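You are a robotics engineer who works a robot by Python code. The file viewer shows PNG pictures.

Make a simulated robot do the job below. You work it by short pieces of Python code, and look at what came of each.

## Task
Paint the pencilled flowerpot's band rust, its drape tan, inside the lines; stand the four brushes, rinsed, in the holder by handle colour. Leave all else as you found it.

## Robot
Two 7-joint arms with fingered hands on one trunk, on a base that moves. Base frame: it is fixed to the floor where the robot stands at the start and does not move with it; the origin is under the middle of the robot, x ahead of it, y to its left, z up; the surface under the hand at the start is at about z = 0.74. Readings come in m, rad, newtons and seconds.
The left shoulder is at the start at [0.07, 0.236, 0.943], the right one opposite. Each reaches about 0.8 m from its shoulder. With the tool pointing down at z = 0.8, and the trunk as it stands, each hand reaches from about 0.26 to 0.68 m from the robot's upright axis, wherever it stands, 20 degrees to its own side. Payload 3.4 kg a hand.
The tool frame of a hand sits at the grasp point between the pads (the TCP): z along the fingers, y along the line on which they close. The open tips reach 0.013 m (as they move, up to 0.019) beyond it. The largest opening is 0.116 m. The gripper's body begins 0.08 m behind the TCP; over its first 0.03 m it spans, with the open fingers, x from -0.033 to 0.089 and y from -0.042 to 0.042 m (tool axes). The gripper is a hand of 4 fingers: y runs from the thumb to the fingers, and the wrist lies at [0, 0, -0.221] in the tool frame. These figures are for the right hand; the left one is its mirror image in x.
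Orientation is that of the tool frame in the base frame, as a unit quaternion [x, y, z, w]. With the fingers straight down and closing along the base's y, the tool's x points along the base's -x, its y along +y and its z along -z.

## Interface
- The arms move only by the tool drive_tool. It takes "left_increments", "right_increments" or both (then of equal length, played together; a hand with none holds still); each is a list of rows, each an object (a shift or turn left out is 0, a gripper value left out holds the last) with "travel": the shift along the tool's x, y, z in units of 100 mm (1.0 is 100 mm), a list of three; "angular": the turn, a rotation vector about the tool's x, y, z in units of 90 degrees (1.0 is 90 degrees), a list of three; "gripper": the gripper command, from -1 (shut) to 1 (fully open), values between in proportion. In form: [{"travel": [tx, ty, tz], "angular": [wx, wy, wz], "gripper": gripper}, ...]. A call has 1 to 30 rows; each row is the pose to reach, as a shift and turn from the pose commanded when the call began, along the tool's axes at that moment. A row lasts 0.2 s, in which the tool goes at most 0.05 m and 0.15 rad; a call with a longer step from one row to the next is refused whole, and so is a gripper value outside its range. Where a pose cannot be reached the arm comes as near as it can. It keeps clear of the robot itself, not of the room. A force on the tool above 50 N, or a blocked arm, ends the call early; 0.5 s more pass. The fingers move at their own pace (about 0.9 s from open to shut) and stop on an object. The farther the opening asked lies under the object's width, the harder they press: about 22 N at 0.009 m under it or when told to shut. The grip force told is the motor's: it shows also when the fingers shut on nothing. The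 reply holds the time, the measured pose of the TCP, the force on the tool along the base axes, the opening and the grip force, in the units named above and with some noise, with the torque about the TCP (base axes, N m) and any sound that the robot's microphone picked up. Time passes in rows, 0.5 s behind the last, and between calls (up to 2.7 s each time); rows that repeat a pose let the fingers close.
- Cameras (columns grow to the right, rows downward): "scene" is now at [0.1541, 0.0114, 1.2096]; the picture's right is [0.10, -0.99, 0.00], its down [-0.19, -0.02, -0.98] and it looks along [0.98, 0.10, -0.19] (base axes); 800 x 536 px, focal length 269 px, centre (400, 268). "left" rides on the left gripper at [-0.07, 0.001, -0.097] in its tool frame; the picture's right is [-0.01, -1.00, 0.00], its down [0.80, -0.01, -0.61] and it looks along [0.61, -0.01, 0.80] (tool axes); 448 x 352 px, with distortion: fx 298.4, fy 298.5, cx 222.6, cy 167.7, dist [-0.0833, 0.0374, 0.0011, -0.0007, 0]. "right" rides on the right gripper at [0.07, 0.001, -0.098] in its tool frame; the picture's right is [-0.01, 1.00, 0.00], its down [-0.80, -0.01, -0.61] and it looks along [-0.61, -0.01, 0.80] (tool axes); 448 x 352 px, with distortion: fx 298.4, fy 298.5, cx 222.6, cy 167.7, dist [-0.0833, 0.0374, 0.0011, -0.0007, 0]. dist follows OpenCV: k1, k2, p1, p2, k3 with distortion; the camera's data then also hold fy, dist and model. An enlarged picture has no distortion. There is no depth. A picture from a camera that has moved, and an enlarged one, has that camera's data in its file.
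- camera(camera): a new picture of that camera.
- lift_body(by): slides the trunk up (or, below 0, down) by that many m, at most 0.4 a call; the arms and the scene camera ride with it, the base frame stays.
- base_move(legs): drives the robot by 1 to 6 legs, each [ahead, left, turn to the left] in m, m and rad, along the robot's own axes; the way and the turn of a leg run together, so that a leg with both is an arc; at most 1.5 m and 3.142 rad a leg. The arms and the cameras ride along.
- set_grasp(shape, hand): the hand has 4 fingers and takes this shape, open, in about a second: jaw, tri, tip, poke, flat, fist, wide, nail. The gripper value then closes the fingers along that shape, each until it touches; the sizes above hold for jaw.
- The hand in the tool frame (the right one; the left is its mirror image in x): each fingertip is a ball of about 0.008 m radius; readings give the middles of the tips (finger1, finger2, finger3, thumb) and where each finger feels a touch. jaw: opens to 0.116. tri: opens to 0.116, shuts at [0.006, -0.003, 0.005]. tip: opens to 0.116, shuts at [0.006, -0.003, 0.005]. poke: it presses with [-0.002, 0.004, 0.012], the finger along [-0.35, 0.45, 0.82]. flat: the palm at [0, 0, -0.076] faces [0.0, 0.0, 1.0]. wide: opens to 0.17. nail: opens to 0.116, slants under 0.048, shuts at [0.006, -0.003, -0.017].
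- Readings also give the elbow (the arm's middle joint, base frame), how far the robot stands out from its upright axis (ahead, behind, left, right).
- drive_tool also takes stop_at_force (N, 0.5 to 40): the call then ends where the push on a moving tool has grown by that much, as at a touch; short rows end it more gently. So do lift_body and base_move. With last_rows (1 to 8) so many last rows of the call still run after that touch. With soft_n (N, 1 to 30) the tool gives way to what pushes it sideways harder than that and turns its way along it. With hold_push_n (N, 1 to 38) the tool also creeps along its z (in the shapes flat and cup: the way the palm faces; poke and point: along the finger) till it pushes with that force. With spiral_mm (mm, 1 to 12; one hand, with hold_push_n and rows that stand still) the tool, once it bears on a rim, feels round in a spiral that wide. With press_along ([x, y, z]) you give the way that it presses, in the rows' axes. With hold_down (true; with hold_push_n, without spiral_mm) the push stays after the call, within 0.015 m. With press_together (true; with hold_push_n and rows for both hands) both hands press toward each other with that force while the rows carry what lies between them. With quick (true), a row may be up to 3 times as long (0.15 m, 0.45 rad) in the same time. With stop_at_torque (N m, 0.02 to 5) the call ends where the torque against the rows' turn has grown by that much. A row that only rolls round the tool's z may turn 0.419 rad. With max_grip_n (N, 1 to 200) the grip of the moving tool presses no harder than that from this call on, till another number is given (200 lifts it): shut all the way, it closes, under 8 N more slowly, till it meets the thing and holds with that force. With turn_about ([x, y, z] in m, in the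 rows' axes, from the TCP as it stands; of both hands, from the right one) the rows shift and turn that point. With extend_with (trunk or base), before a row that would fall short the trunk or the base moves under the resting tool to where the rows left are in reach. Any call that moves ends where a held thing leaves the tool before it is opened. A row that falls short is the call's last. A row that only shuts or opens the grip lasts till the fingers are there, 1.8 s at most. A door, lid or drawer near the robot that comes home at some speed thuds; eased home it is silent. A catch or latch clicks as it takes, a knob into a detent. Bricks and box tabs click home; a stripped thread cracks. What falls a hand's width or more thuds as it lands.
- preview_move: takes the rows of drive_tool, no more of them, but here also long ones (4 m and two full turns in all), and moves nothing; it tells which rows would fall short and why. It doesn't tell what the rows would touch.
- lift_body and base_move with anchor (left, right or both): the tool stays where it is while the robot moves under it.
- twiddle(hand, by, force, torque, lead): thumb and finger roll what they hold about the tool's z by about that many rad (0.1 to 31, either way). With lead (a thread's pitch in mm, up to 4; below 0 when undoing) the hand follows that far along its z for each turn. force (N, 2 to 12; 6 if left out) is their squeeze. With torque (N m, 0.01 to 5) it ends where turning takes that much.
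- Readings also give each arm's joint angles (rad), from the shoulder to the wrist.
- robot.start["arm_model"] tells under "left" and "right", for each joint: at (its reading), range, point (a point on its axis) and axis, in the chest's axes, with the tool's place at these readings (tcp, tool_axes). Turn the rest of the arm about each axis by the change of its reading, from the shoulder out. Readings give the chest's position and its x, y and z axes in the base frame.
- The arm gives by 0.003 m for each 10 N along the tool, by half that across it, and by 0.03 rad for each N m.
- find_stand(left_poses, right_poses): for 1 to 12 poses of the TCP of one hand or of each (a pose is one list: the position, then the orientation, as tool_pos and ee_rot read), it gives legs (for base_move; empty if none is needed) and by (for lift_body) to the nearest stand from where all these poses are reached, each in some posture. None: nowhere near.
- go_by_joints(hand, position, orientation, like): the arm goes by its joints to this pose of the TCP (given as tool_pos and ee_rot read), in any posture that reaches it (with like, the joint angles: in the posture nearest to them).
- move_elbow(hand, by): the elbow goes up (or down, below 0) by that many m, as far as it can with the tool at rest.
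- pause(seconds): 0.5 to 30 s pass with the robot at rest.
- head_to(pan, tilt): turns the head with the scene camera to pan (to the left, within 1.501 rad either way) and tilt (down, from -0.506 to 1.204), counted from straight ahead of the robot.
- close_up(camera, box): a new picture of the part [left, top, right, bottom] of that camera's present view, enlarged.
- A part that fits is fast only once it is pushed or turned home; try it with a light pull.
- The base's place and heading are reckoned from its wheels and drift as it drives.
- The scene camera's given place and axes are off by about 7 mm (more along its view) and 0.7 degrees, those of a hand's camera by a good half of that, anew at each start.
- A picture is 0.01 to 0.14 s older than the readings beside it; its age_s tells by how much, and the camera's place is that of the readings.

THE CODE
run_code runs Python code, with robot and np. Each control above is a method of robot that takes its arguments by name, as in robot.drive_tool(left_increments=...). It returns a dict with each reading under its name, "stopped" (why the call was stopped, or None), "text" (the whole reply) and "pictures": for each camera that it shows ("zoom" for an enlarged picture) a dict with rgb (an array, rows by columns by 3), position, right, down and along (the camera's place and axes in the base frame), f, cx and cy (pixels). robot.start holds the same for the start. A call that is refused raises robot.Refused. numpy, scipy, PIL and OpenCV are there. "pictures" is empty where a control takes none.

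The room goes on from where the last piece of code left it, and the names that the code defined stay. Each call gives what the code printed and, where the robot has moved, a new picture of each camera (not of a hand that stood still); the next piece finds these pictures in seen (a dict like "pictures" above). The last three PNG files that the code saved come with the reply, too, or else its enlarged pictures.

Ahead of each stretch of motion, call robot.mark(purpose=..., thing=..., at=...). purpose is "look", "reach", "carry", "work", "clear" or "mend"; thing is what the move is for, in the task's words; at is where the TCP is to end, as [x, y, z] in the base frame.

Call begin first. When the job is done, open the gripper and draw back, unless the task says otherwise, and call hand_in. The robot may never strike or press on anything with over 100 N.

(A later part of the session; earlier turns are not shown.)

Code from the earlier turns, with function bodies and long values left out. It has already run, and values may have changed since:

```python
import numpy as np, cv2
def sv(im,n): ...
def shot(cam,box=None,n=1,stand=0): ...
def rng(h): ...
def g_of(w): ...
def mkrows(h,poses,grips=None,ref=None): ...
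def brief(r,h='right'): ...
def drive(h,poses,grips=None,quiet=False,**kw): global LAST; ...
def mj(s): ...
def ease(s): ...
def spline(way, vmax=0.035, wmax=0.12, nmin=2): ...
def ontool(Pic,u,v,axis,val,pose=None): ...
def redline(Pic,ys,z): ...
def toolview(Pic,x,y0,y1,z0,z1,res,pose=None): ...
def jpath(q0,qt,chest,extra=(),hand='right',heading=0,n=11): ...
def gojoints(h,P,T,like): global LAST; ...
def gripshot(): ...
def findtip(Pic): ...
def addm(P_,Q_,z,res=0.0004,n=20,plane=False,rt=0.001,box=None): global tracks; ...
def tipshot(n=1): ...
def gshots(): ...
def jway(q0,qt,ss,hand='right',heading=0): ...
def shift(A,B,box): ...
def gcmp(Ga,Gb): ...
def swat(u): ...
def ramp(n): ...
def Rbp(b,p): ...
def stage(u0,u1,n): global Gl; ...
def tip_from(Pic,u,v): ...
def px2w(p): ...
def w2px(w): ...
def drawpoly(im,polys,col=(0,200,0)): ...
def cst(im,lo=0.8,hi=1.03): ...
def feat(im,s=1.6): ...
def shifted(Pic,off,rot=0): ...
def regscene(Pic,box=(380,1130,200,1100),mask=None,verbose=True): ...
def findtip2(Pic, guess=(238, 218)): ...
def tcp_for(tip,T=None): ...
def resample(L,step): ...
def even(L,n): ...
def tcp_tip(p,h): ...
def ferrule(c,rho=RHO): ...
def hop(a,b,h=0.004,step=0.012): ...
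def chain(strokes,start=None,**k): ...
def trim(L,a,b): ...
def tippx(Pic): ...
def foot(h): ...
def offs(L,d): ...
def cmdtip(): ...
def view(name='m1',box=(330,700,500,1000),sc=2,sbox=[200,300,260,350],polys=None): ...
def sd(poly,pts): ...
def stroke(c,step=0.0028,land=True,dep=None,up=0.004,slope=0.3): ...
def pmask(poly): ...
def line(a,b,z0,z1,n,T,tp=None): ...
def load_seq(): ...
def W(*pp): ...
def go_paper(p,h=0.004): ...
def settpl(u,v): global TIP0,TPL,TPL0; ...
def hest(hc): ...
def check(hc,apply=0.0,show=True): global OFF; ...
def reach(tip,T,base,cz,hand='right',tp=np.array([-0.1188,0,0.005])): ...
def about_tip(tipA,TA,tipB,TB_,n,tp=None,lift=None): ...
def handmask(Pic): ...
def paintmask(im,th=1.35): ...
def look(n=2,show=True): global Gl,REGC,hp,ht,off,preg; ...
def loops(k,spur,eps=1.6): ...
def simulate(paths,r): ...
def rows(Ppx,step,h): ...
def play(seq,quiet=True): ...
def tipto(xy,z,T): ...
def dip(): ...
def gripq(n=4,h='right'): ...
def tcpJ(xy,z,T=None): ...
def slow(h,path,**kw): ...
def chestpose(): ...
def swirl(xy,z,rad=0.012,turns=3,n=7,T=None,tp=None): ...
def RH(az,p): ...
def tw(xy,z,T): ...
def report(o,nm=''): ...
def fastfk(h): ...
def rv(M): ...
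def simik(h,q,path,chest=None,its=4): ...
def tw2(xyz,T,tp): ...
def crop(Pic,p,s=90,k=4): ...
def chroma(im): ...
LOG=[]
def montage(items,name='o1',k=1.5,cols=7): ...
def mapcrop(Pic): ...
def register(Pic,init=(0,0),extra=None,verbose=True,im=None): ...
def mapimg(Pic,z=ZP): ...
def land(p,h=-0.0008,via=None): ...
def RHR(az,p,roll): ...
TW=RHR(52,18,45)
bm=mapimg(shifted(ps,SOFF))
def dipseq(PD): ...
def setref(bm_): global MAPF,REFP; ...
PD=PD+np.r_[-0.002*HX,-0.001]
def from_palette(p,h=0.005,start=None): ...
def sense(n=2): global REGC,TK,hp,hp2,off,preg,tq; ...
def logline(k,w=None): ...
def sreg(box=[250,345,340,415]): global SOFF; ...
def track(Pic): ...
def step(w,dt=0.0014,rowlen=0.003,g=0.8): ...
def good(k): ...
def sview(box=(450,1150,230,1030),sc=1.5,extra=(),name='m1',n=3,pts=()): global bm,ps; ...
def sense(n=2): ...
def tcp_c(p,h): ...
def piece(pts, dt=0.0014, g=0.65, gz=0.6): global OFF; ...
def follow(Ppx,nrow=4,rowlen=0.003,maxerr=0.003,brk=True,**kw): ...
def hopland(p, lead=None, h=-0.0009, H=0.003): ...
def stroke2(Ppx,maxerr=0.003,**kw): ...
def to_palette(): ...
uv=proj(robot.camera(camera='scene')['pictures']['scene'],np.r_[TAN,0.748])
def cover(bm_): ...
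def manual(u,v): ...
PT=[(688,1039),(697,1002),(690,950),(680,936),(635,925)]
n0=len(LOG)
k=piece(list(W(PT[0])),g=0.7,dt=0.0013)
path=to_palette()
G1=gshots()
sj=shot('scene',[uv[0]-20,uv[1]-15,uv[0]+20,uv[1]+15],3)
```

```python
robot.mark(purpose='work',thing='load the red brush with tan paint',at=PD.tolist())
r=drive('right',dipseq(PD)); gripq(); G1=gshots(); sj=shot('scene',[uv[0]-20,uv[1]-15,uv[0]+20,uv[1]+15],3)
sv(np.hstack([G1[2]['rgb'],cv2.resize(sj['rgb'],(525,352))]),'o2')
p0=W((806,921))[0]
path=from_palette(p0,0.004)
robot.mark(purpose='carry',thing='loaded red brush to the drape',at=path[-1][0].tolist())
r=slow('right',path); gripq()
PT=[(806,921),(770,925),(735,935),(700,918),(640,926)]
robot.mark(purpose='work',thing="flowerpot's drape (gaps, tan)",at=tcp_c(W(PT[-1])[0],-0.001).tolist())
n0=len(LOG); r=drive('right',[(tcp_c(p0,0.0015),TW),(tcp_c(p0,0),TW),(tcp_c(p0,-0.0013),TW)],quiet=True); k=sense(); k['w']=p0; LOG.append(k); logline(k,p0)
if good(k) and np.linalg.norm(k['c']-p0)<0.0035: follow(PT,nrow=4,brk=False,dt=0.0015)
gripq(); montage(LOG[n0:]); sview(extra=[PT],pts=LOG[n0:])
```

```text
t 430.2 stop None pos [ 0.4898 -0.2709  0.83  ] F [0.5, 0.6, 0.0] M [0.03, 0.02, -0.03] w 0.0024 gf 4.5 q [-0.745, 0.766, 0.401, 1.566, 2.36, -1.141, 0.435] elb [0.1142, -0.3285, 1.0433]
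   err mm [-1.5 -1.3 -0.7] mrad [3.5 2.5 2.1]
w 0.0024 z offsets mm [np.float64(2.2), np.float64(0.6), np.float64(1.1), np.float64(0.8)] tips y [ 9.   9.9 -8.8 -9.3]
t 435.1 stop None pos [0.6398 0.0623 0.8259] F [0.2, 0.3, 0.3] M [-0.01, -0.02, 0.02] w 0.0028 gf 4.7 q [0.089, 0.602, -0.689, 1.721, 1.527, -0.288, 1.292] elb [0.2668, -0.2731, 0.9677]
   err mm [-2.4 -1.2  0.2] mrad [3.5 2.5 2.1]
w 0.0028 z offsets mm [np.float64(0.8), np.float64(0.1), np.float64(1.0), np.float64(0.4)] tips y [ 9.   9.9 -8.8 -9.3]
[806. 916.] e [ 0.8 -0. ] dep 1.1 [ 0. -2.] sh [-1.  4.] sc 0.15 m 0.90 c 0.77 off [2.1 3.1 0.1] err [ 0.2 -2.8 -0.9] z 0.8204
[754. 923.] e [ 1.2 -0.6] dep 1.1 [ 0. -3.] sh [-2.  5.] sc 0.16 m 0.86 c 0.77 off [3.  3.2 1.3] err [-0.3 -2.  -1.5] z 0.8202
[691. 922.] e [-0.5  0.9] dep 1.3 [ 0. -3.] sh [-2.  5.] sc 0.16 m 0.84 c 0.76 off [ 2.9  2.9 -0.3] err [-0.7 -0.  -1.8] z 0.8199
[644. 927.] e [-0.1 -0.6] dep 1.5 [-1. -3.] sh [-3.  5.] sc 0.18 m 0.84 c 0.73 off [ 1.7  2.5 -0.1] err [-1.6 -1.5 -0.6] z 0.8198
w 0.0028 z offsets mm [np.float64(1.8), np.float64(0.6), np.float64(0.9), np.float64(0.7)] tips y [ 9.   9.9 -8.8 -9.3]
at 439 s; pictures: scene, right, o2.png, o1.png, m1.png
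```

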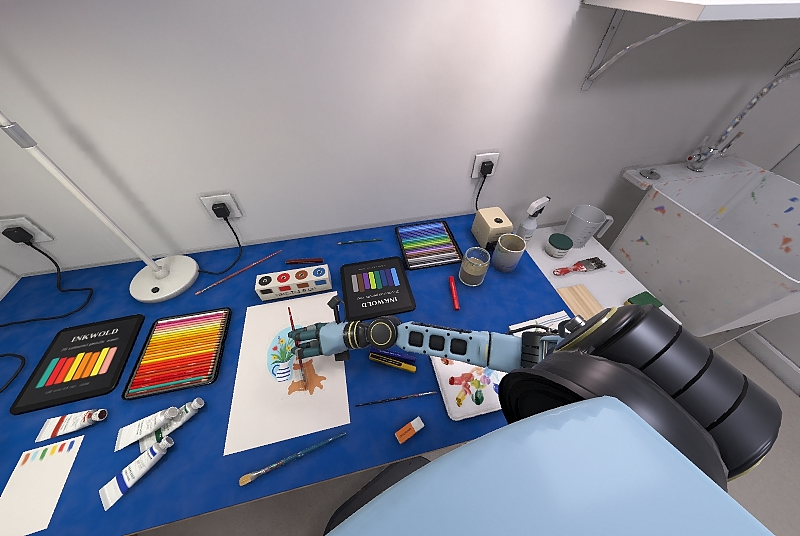

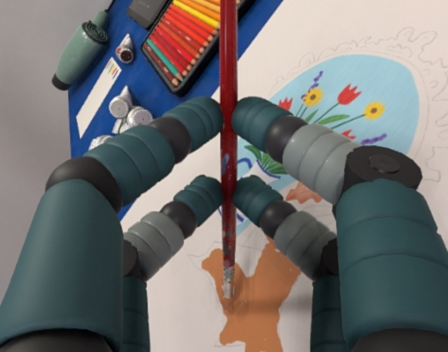

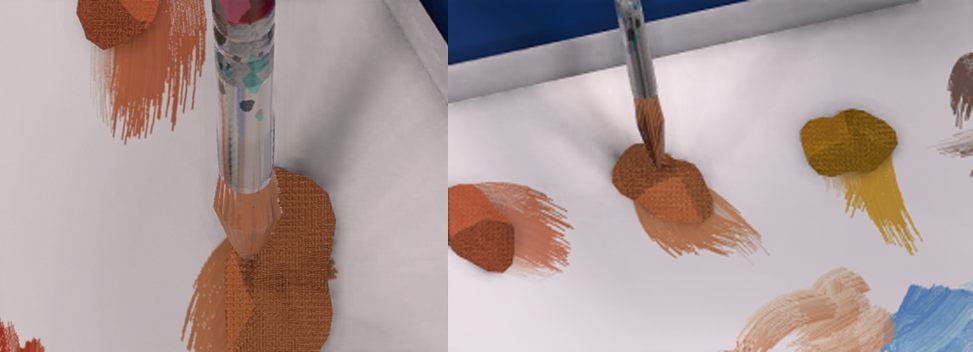

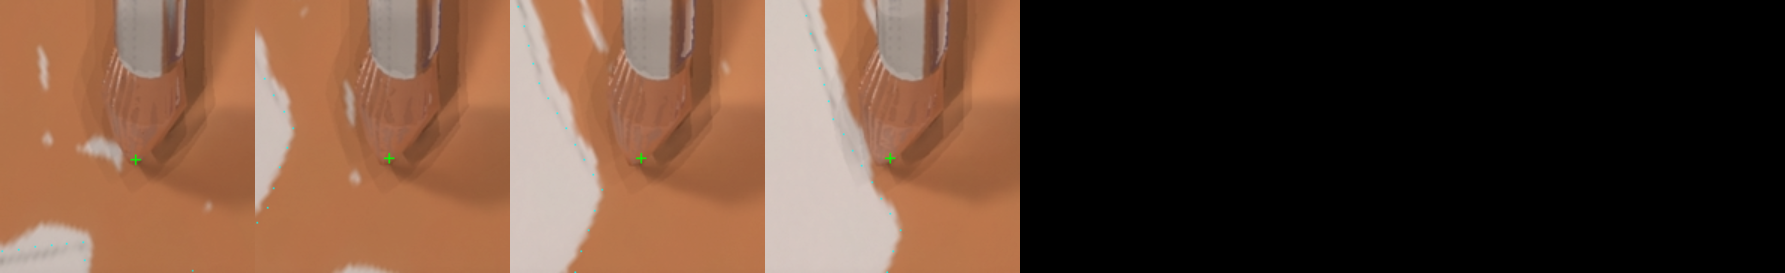

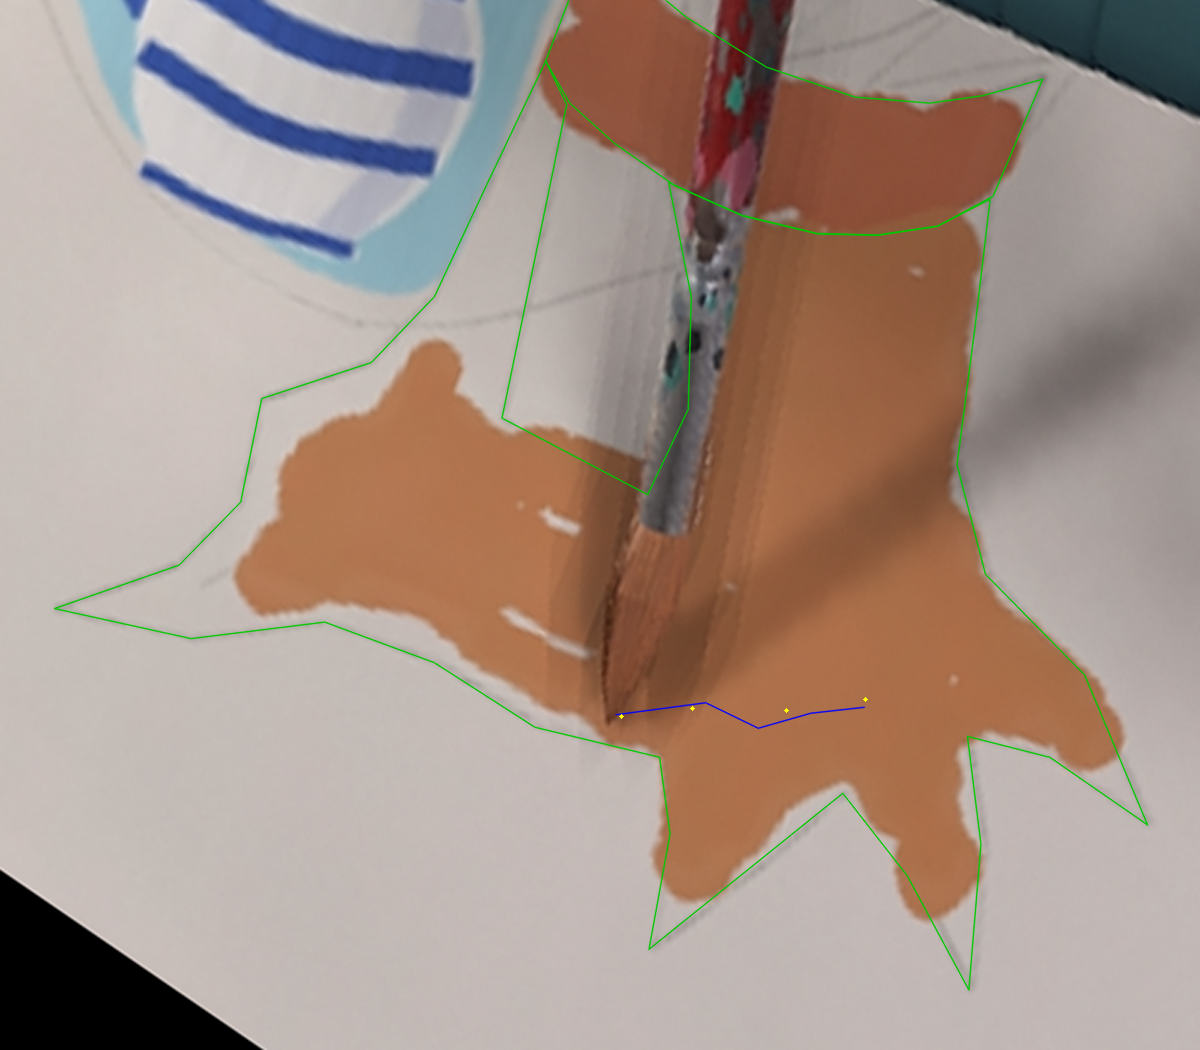

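```python
manual(*(np.array([130,170])+np.array([887-765,164])/1.5))
PT=[(640,926),(596,913),(525,870),(452,843),(362,853),(328,851)]
robot.mark(purpose='work',thing="flowerpot's drape (bottom edge and left spike, tan)",at=tcp_c(W(PT[-1])[0],-0.001).tolist())
n0=len(LOG); ok=follow(PT,nrow=3,dt=0.0013)
gripq(); montage(LOG[n0:]); sview(extra=[PT],pts=LOG[n0:])
```

```text
[643.42975304 929.12900696] 0.001716186048725755 0.0
[588. 910.] e [-0.6 -0.4] dep 1.5 [ 0. -2.] sh [-2.  5.] sc 0.16 m 0.83 c 0.68 off [3.1 2.8 0.5] err [-0.8 -2.2 -0.2] z 0.8200
[537. 879.] e [-0.4 -0.2] dep 1.1 [ 1. -2.] sh [-2.  5.] sc 0.17 m 0.84 c 0.71 off [ 2.3  3.3 -0.1] err [-1.4 -2.3 -0.5] z 0.8201
[474. 852.] e [0.3 1.2] dep 1.0 [ 0. -1.] sh [-2.  5.] sc 0.14 m 0.86 c 0.71 off [2.7 3.1 0.4] err [-0.7  0.4 -0.6] z 0.8200
[433. 840.] e [ 0.9 -1.1] dep 1.4 [ 0. -3.] sh [-2.  5.] sc 0.16 m 0.85 c 0.70 off [2.3 2.3 0.1] err [ 0.4 -2.7  1.1] z 0.8198
[362. 853.] e [-0.1  0.7] dep 1.3 [ 0. -1.] sh [-2.  5.] sc 0.15 m 0.86 c 0.67 off [2.4 2.1 0.3] err [-0.7 -0.7  1. ] z 0.8198
[332. 850.] e [ 0.2 -0.6] dep 0.7 [ 0. -2.] sh [-2.  5.] sc 0.11 m 0.87 c 0.70 off [4.1 3.  0.7] err [ 0.1 -2.1  0.7] z 0.8198
w 0.0028 z offsets mm [np.float64(0.9), np.float64(0.8), np.float64(1.2), np.float64(0.9)] tips y [ 9.   9.9 -8.8 -9.3]
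at 445 s; pictures: scene, right, o1.png, m1.png
```

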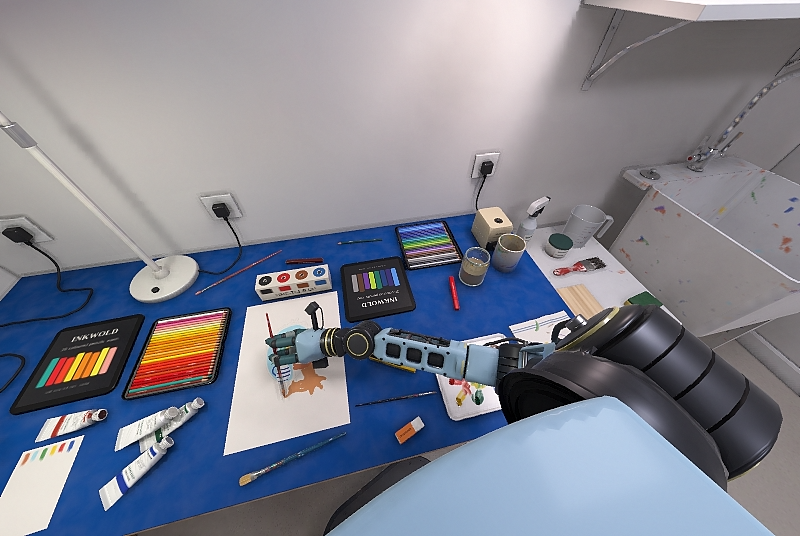

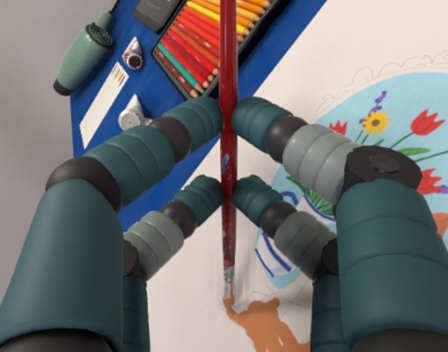

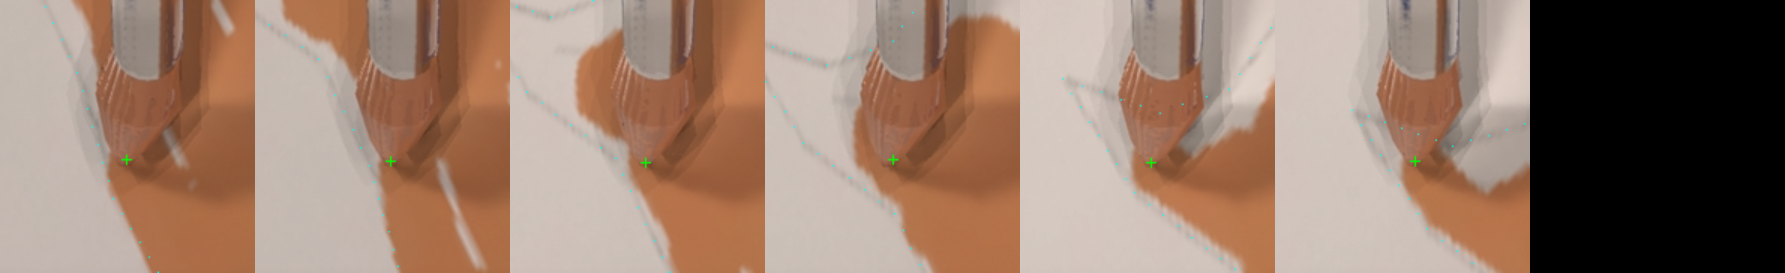

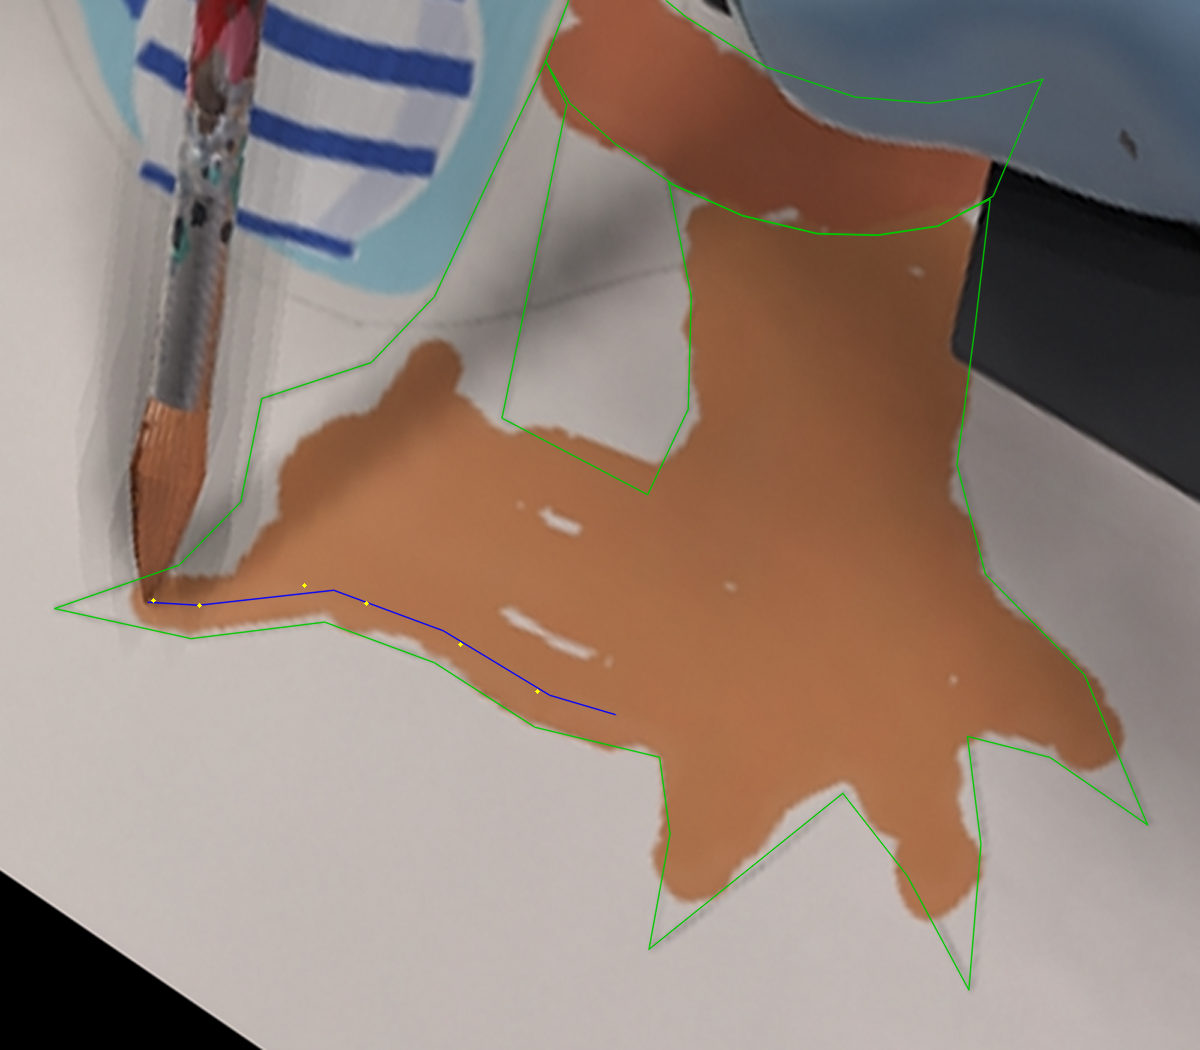

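```python
PT=[(328,851),(316,852),(360,844),(409,795),(423,733),(488,711),(535,663)]
robot.mark(purpose='work',thing="flowerpot's drape (left edge, tan)",at=tcp_c(W(PT[-1])[0],-0.001).tolist())
n0=len(LOG); ok=follow(PT,nrow=3,dt=0.0012)
gripq(); montage(LOG[n0:]); sview(extra=[PT],pts=LOG[n0:])
```

```text
[315. 858.] e [-1.   0.2] dep 1.5 [ 0. -1.] sh [-2.  5.] sc 0.13 m 0.87 c 0.62 off [2.1 2.7 0.6] err [-1.2 -0.6 -0.2] z 0.8196
[370. 831.] e [0.5 0. ] dep 1.5 [ 0. -2.] sh [-3.  5.] sc 0.15 m 0.87 c 0.73 off [2.1 4.1 0.1] err [-1.3 -1.5 -0.3] z 0.8197
[404. 794.] e [-0.5  0.9] dep 1.5 [ 0. -2.] sh [-3.  5.] sc 0.12 m 0.88 c 0.75 off [2.5 3.2 0.3] err [-1.8 -1.9 -0.7] z 0.8199
[426. 735.] e [-0.3 -0.5] dep 1.5 [ 1. -2.] sh [-3.  5.] sc 0.13 m 0.90 c 0.74 off [ 2.4  1.3 -0.9] err [-1.6 -1.5 -0.2] z 0.8201
[474. 716.] e [-0.2  0.6] dep 1.1 [ 1. -3.] sh [-2.  4.] sc 0.13 m 0.90 c 0.66 off [3.  3.4 0.4] err [-2.3 -1.6  0.7] z 0.8203
[506. 688.] e [0.4 0.2] dep 1.3 [ 0. -2.] sh [-3.  5.] sc 0.16 m 0.90 c 0.68 off [1.8 2.7 0.9] err [-1.2 -0.7 -0.6] z 0.8202
[536. 657.] e [ 0.9 -0.1] dep 1.4 [ 0. -2.] sh [-3.  5.] sc 0.17 m 0.89 c 0.73 off [ 2.5  2.4 -0.1] err [-0.3 -1.1 -0.7] z 0.8202
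w 0.0028 z offsets mm [np.float64(0.9), np.float64(0.4), np.float64(0.9), np.float64(0.8)] tips y [ 9.   9.9 -8.8 -9.3]
at 452 s; pictures: scene, right, o1.png, m1.png
```

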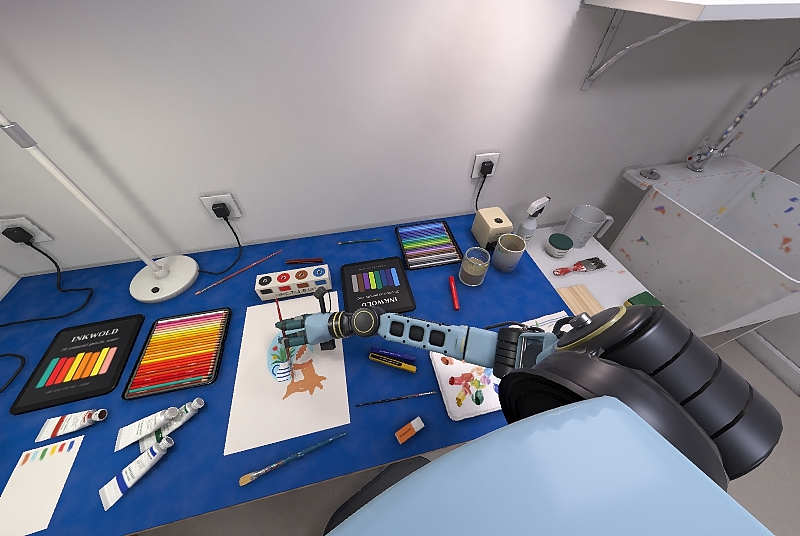

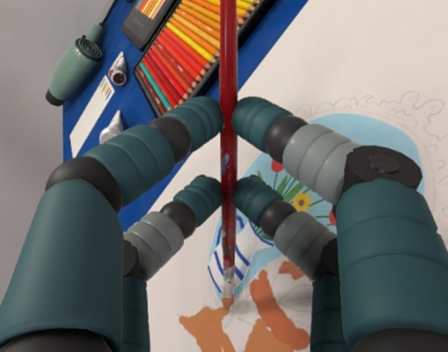

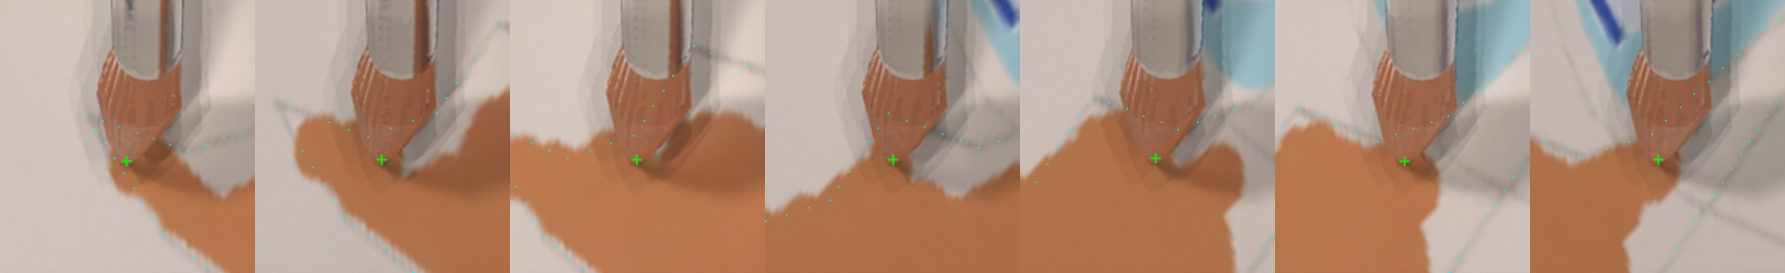

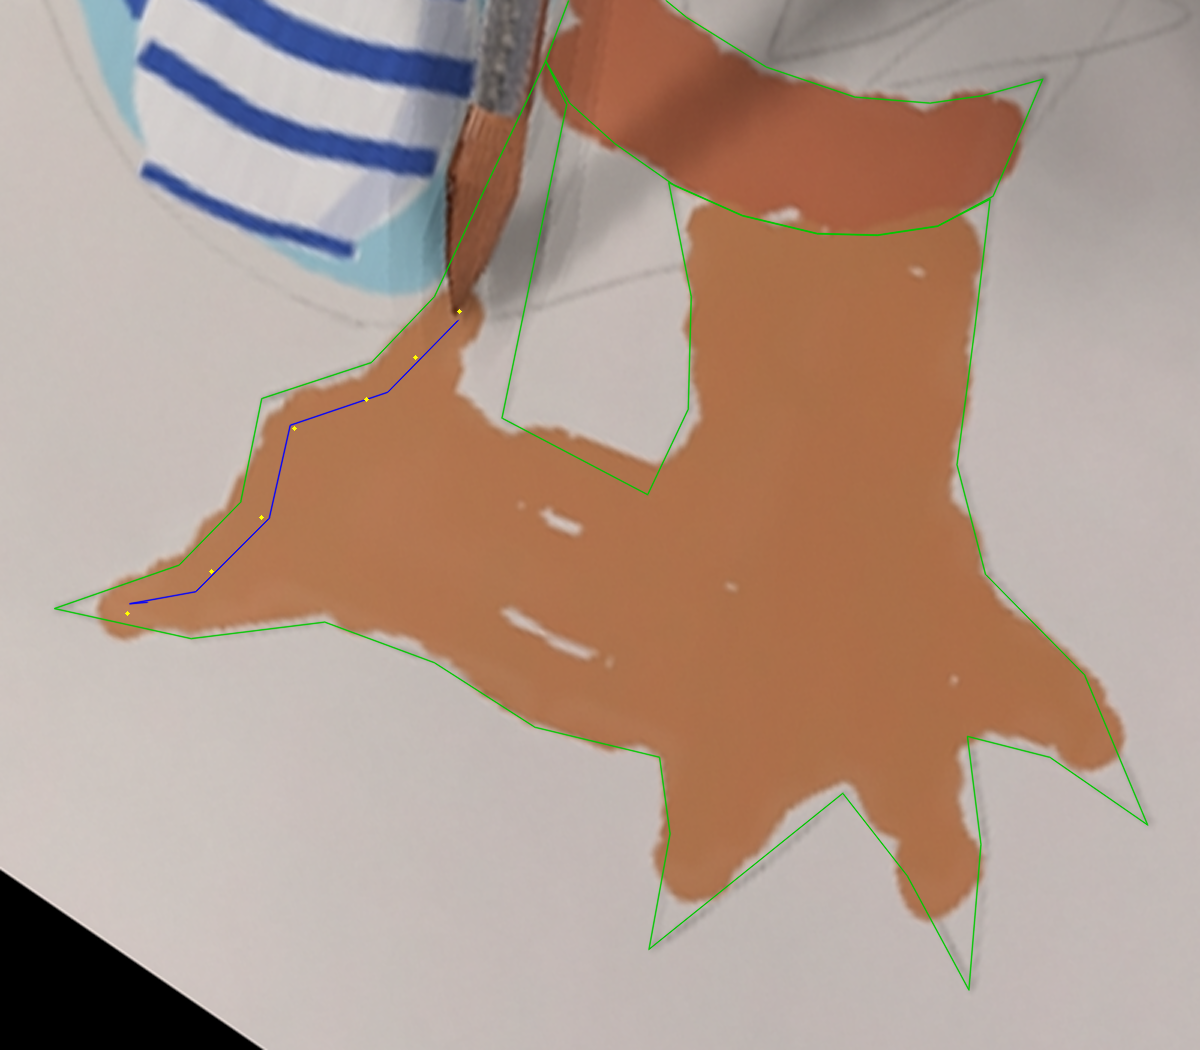

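```python
PT=[(535,663),(571,586),(585,546),(574,586),(545,716)]
robot.mark(purpose='work',thing="flowerpot's drape (strip left of the pot, tan)",at=tcp_c(W(PT[-1])[0],-0.001).tolist())
n0=len(LOG); ok=follow(PT,nrow=3,dt=0.0012)
gripq(); montage(LOG[n0:]); sview(extra=[PT],pts=LOG[n0:])
```

```text
[553. 616.] e [-0.3  0.8] dep 1.1 [-1.  2.] sh [-2.  5.] sc 0.25 m 0.86 c 0.72 off [1.5 3.8 0.1] err [-1.4 -0.8 -0.4] z 0.8203
[570. 589.] e [-1.4  0.5] dep 1.5 [-1.  3.] sh [-3.  5.] sc 0.22 m 0.86 c 0.74 off [ 2.   2.3 -1.1] err [-1.4 -1.6 -0.3] z 0.8203
[595. 539.] e [ 1.  -1.4] dep 0.4 [0. 2.] sh [-2.  4.] sc 0.24 m 0.90 c 0.80 off [2.9 2.5 0. ] err [-1.1 -1.2  1. ] z 0.8204
[567. 609.] e [-1.   0.5] dep 2.2 [-1.  3.] sh [-3.  5.] sc 0.21 m 0.86 c 0.74 off [2.3 3.7 0.5] err [-1.1 -1.9 -2.6] z 0.8200
[557. 651.] e [1.2 0.1] dep 0.9 [ 1. -1.] sh [-2.  5.] sc 0.19 m 0.86 c 0.74 off [3.  4.  0.1] err [-1.5 -1.5 -0.4] z 0.8206
[552. 715.] e [ 0.1 -1.1] dep 0.7 [0. 3.] sh [-2.  5.] sc 0.17 m 0.89 c 0.62 off [2.2 2.3 0.9] err [ 1.3 -1.6  0.5] z 0.8204
w 0.0028 z offsets mm [np.float64(1.3), np.float64(-0.1), np.float64(1.2), np.float64(1.1)] tips y [ 9.   9.9 -8.8 -9.3]
at 458 s; pictures: scene, right, o1.png, m1.png
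```

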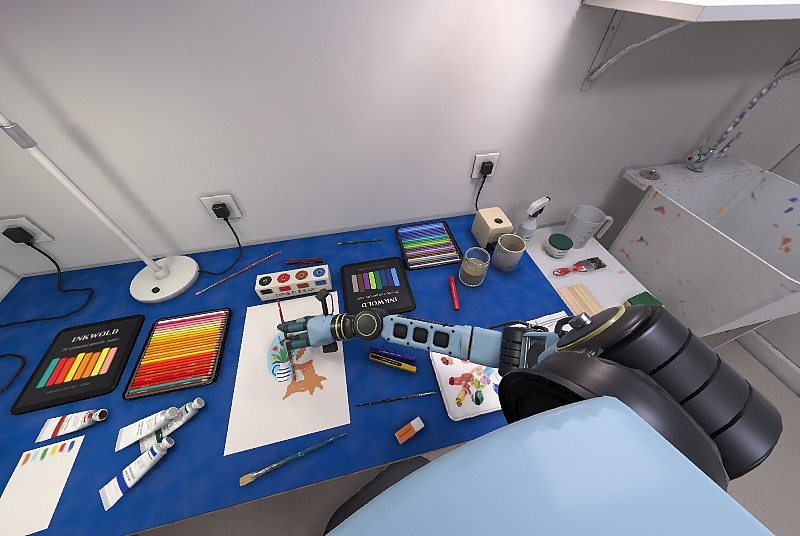

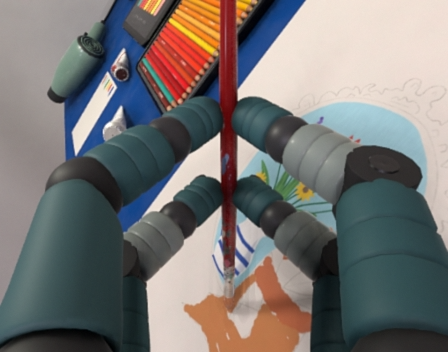

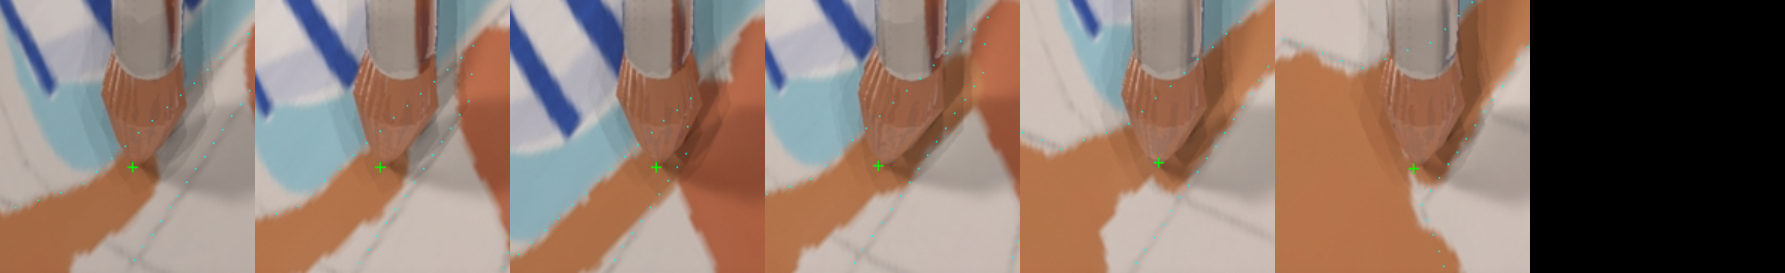

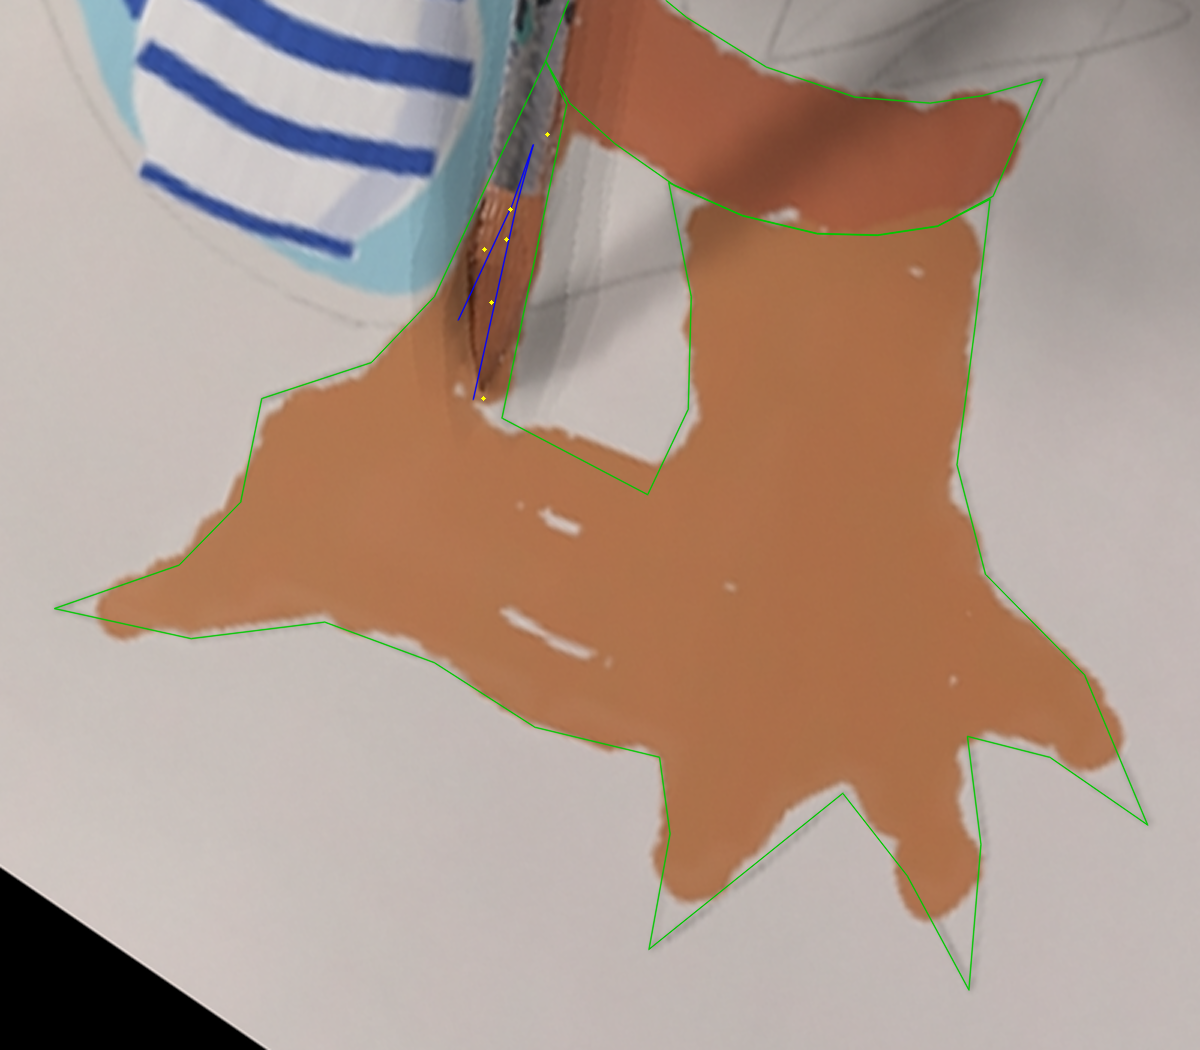

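```python
PT=[(545,716),(543,722),(550,742)]
robot.mark(purpose='work',thing="flowerpot's drape (last gaps, tan)",at=tcp_c(W((630,888))[0],-0.001).tolist())
n0=len(LOG); k=piece(list(W((544,720),(547,738))),dt=0.0016,g=0.7)
gripq(); montage(LOG[n0:]); sview(extra=[PT],pts=LOG[n0:])
```

```text
[550. 739.] e [-0.2 -0.5] dep 1.2 [0. 2.] sh [-3.  5.] sc 0.17 m 0.89 c 0.68 off [2.2 3.1 0. ] err [ 0.5 -2.4  0.4] z 0.8199
w 0.0028 z offsets mm [np.float64(1.3), np.float64(0.3), np.float64(1.4), np.float64(1.4)] tips y [ 9.   9.9 -8.8 -9.3]
at 459 s; pictures: scene, right, o1.png, m1.png
```

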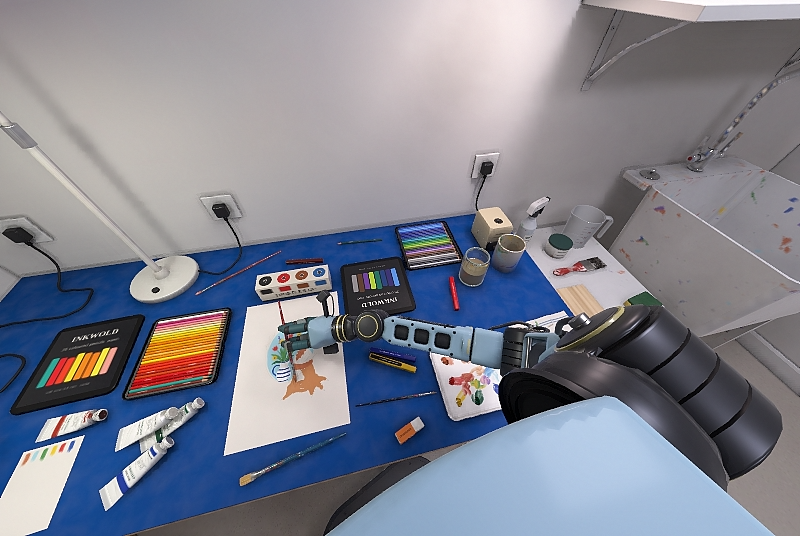

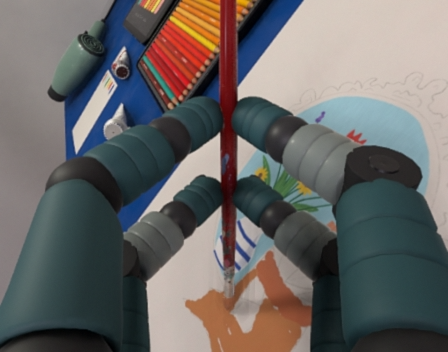

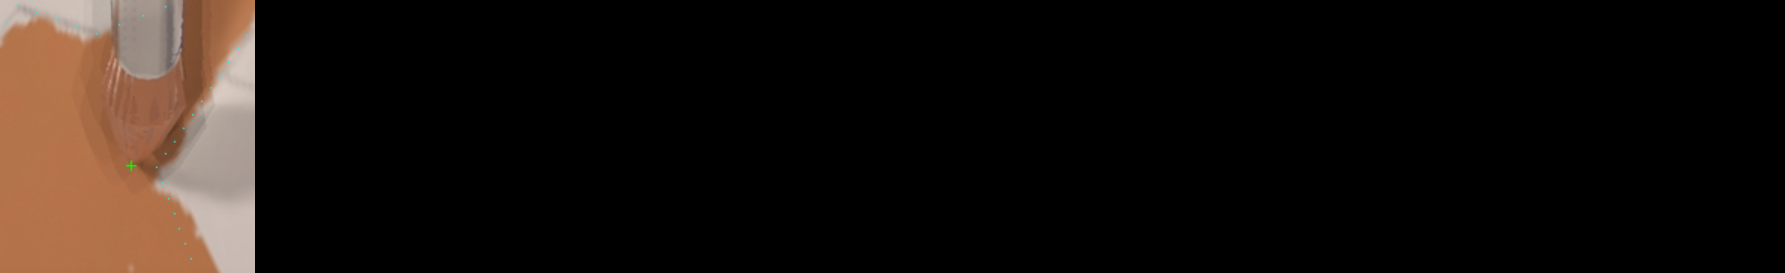

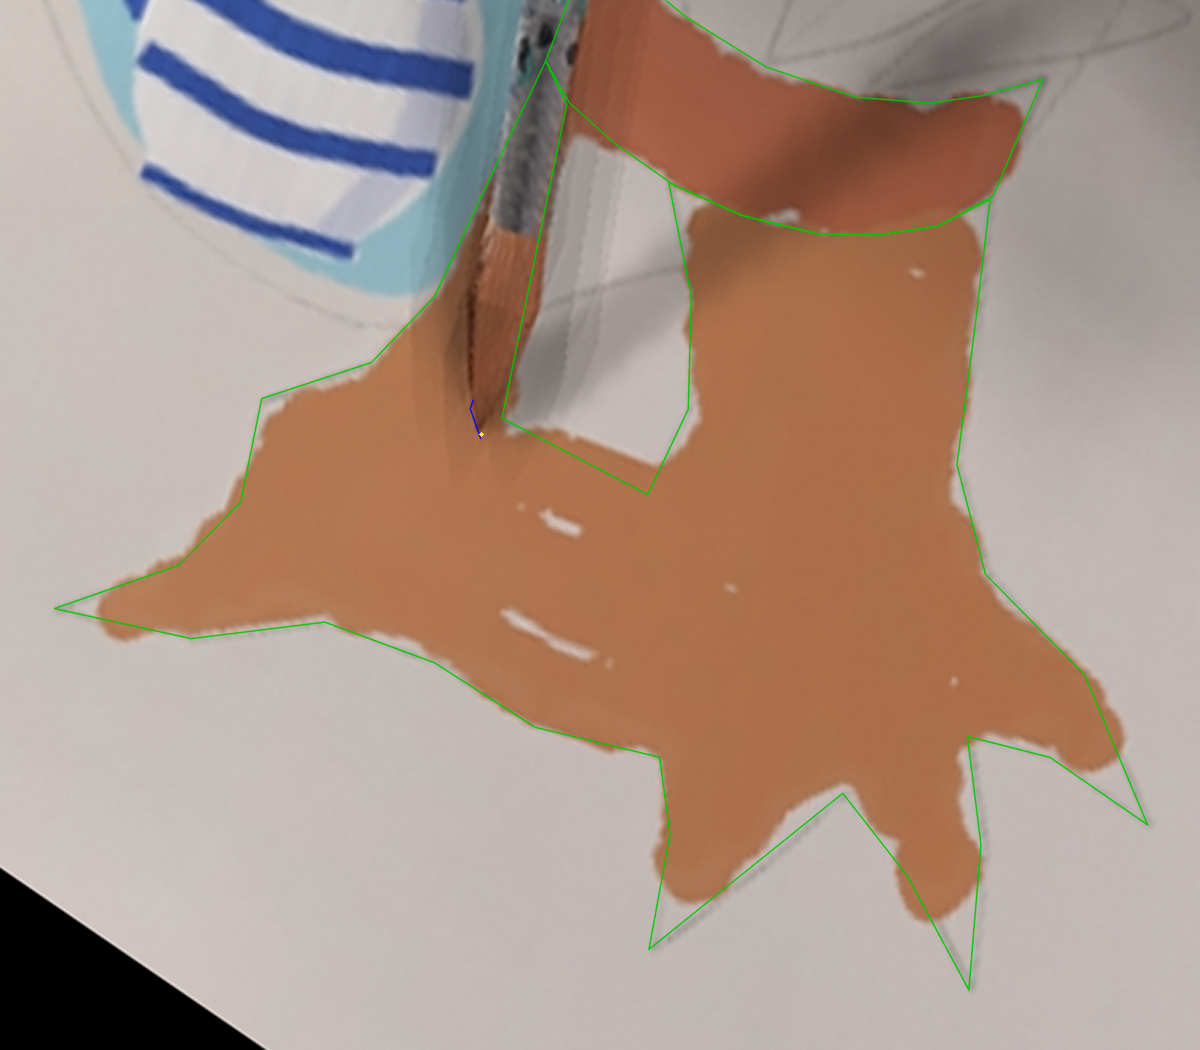

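```python
n0=len(LOG)
ok=stroke2([(588,792),(608,800)],nrow=4,dt=0.0016)
if ok: ok=stroke2([(574,863),(628,887)],nrow=4,dt=0.0016)
gripq(); montage(LOG[n0:]); sview(pts=LOG[n0:])
```

```text
[584. 781.] e [1.6 0.6] dep 1.2 [ 0. -3.] sh [-3.  5.] sc 0.16 m 0.88 c 0.70 off [ 2.4  3.3 -1.8] err [ 0.6 -0.6 -0.2] z 0.8203
[604. 800.] e [-0.   0.7] dep 1.3 [ 1. -2.] sh [-3.  5.] sc 0.16 m 0.87 c 0.65 off [ 2.6  4.4 -0.1] err [-0.4 -0.5 -0.5] z 0.8200
[569. 872.] e [-1.3  0.7] dep 1.4 [0. 2.] sh [-3.  5.] sc 0.16 m 0.86 c 0.62 off [2.1 3.3 0.5] err [-0.4 -2.1 -0.1] z 0.8204
[635. 887.] e [-0.  -1.1] dep 1.5 [0. 2.] sh [-3.  5.] sc 0.15 m 0.85 c 0.63 off [ 1.7  3.8 -0.1] err [-0.8 -2.6 -1. ] z 0.8202
w 0.0028 z offsets mm [np.float64(1.7), np.float64(0.0), np.float64(1.0), np.float64(1.3)] tips y [ 9.   9.9 -8.8 -9.3]
at 464 s; pictures: scene, right, o1.png, m1.png
```

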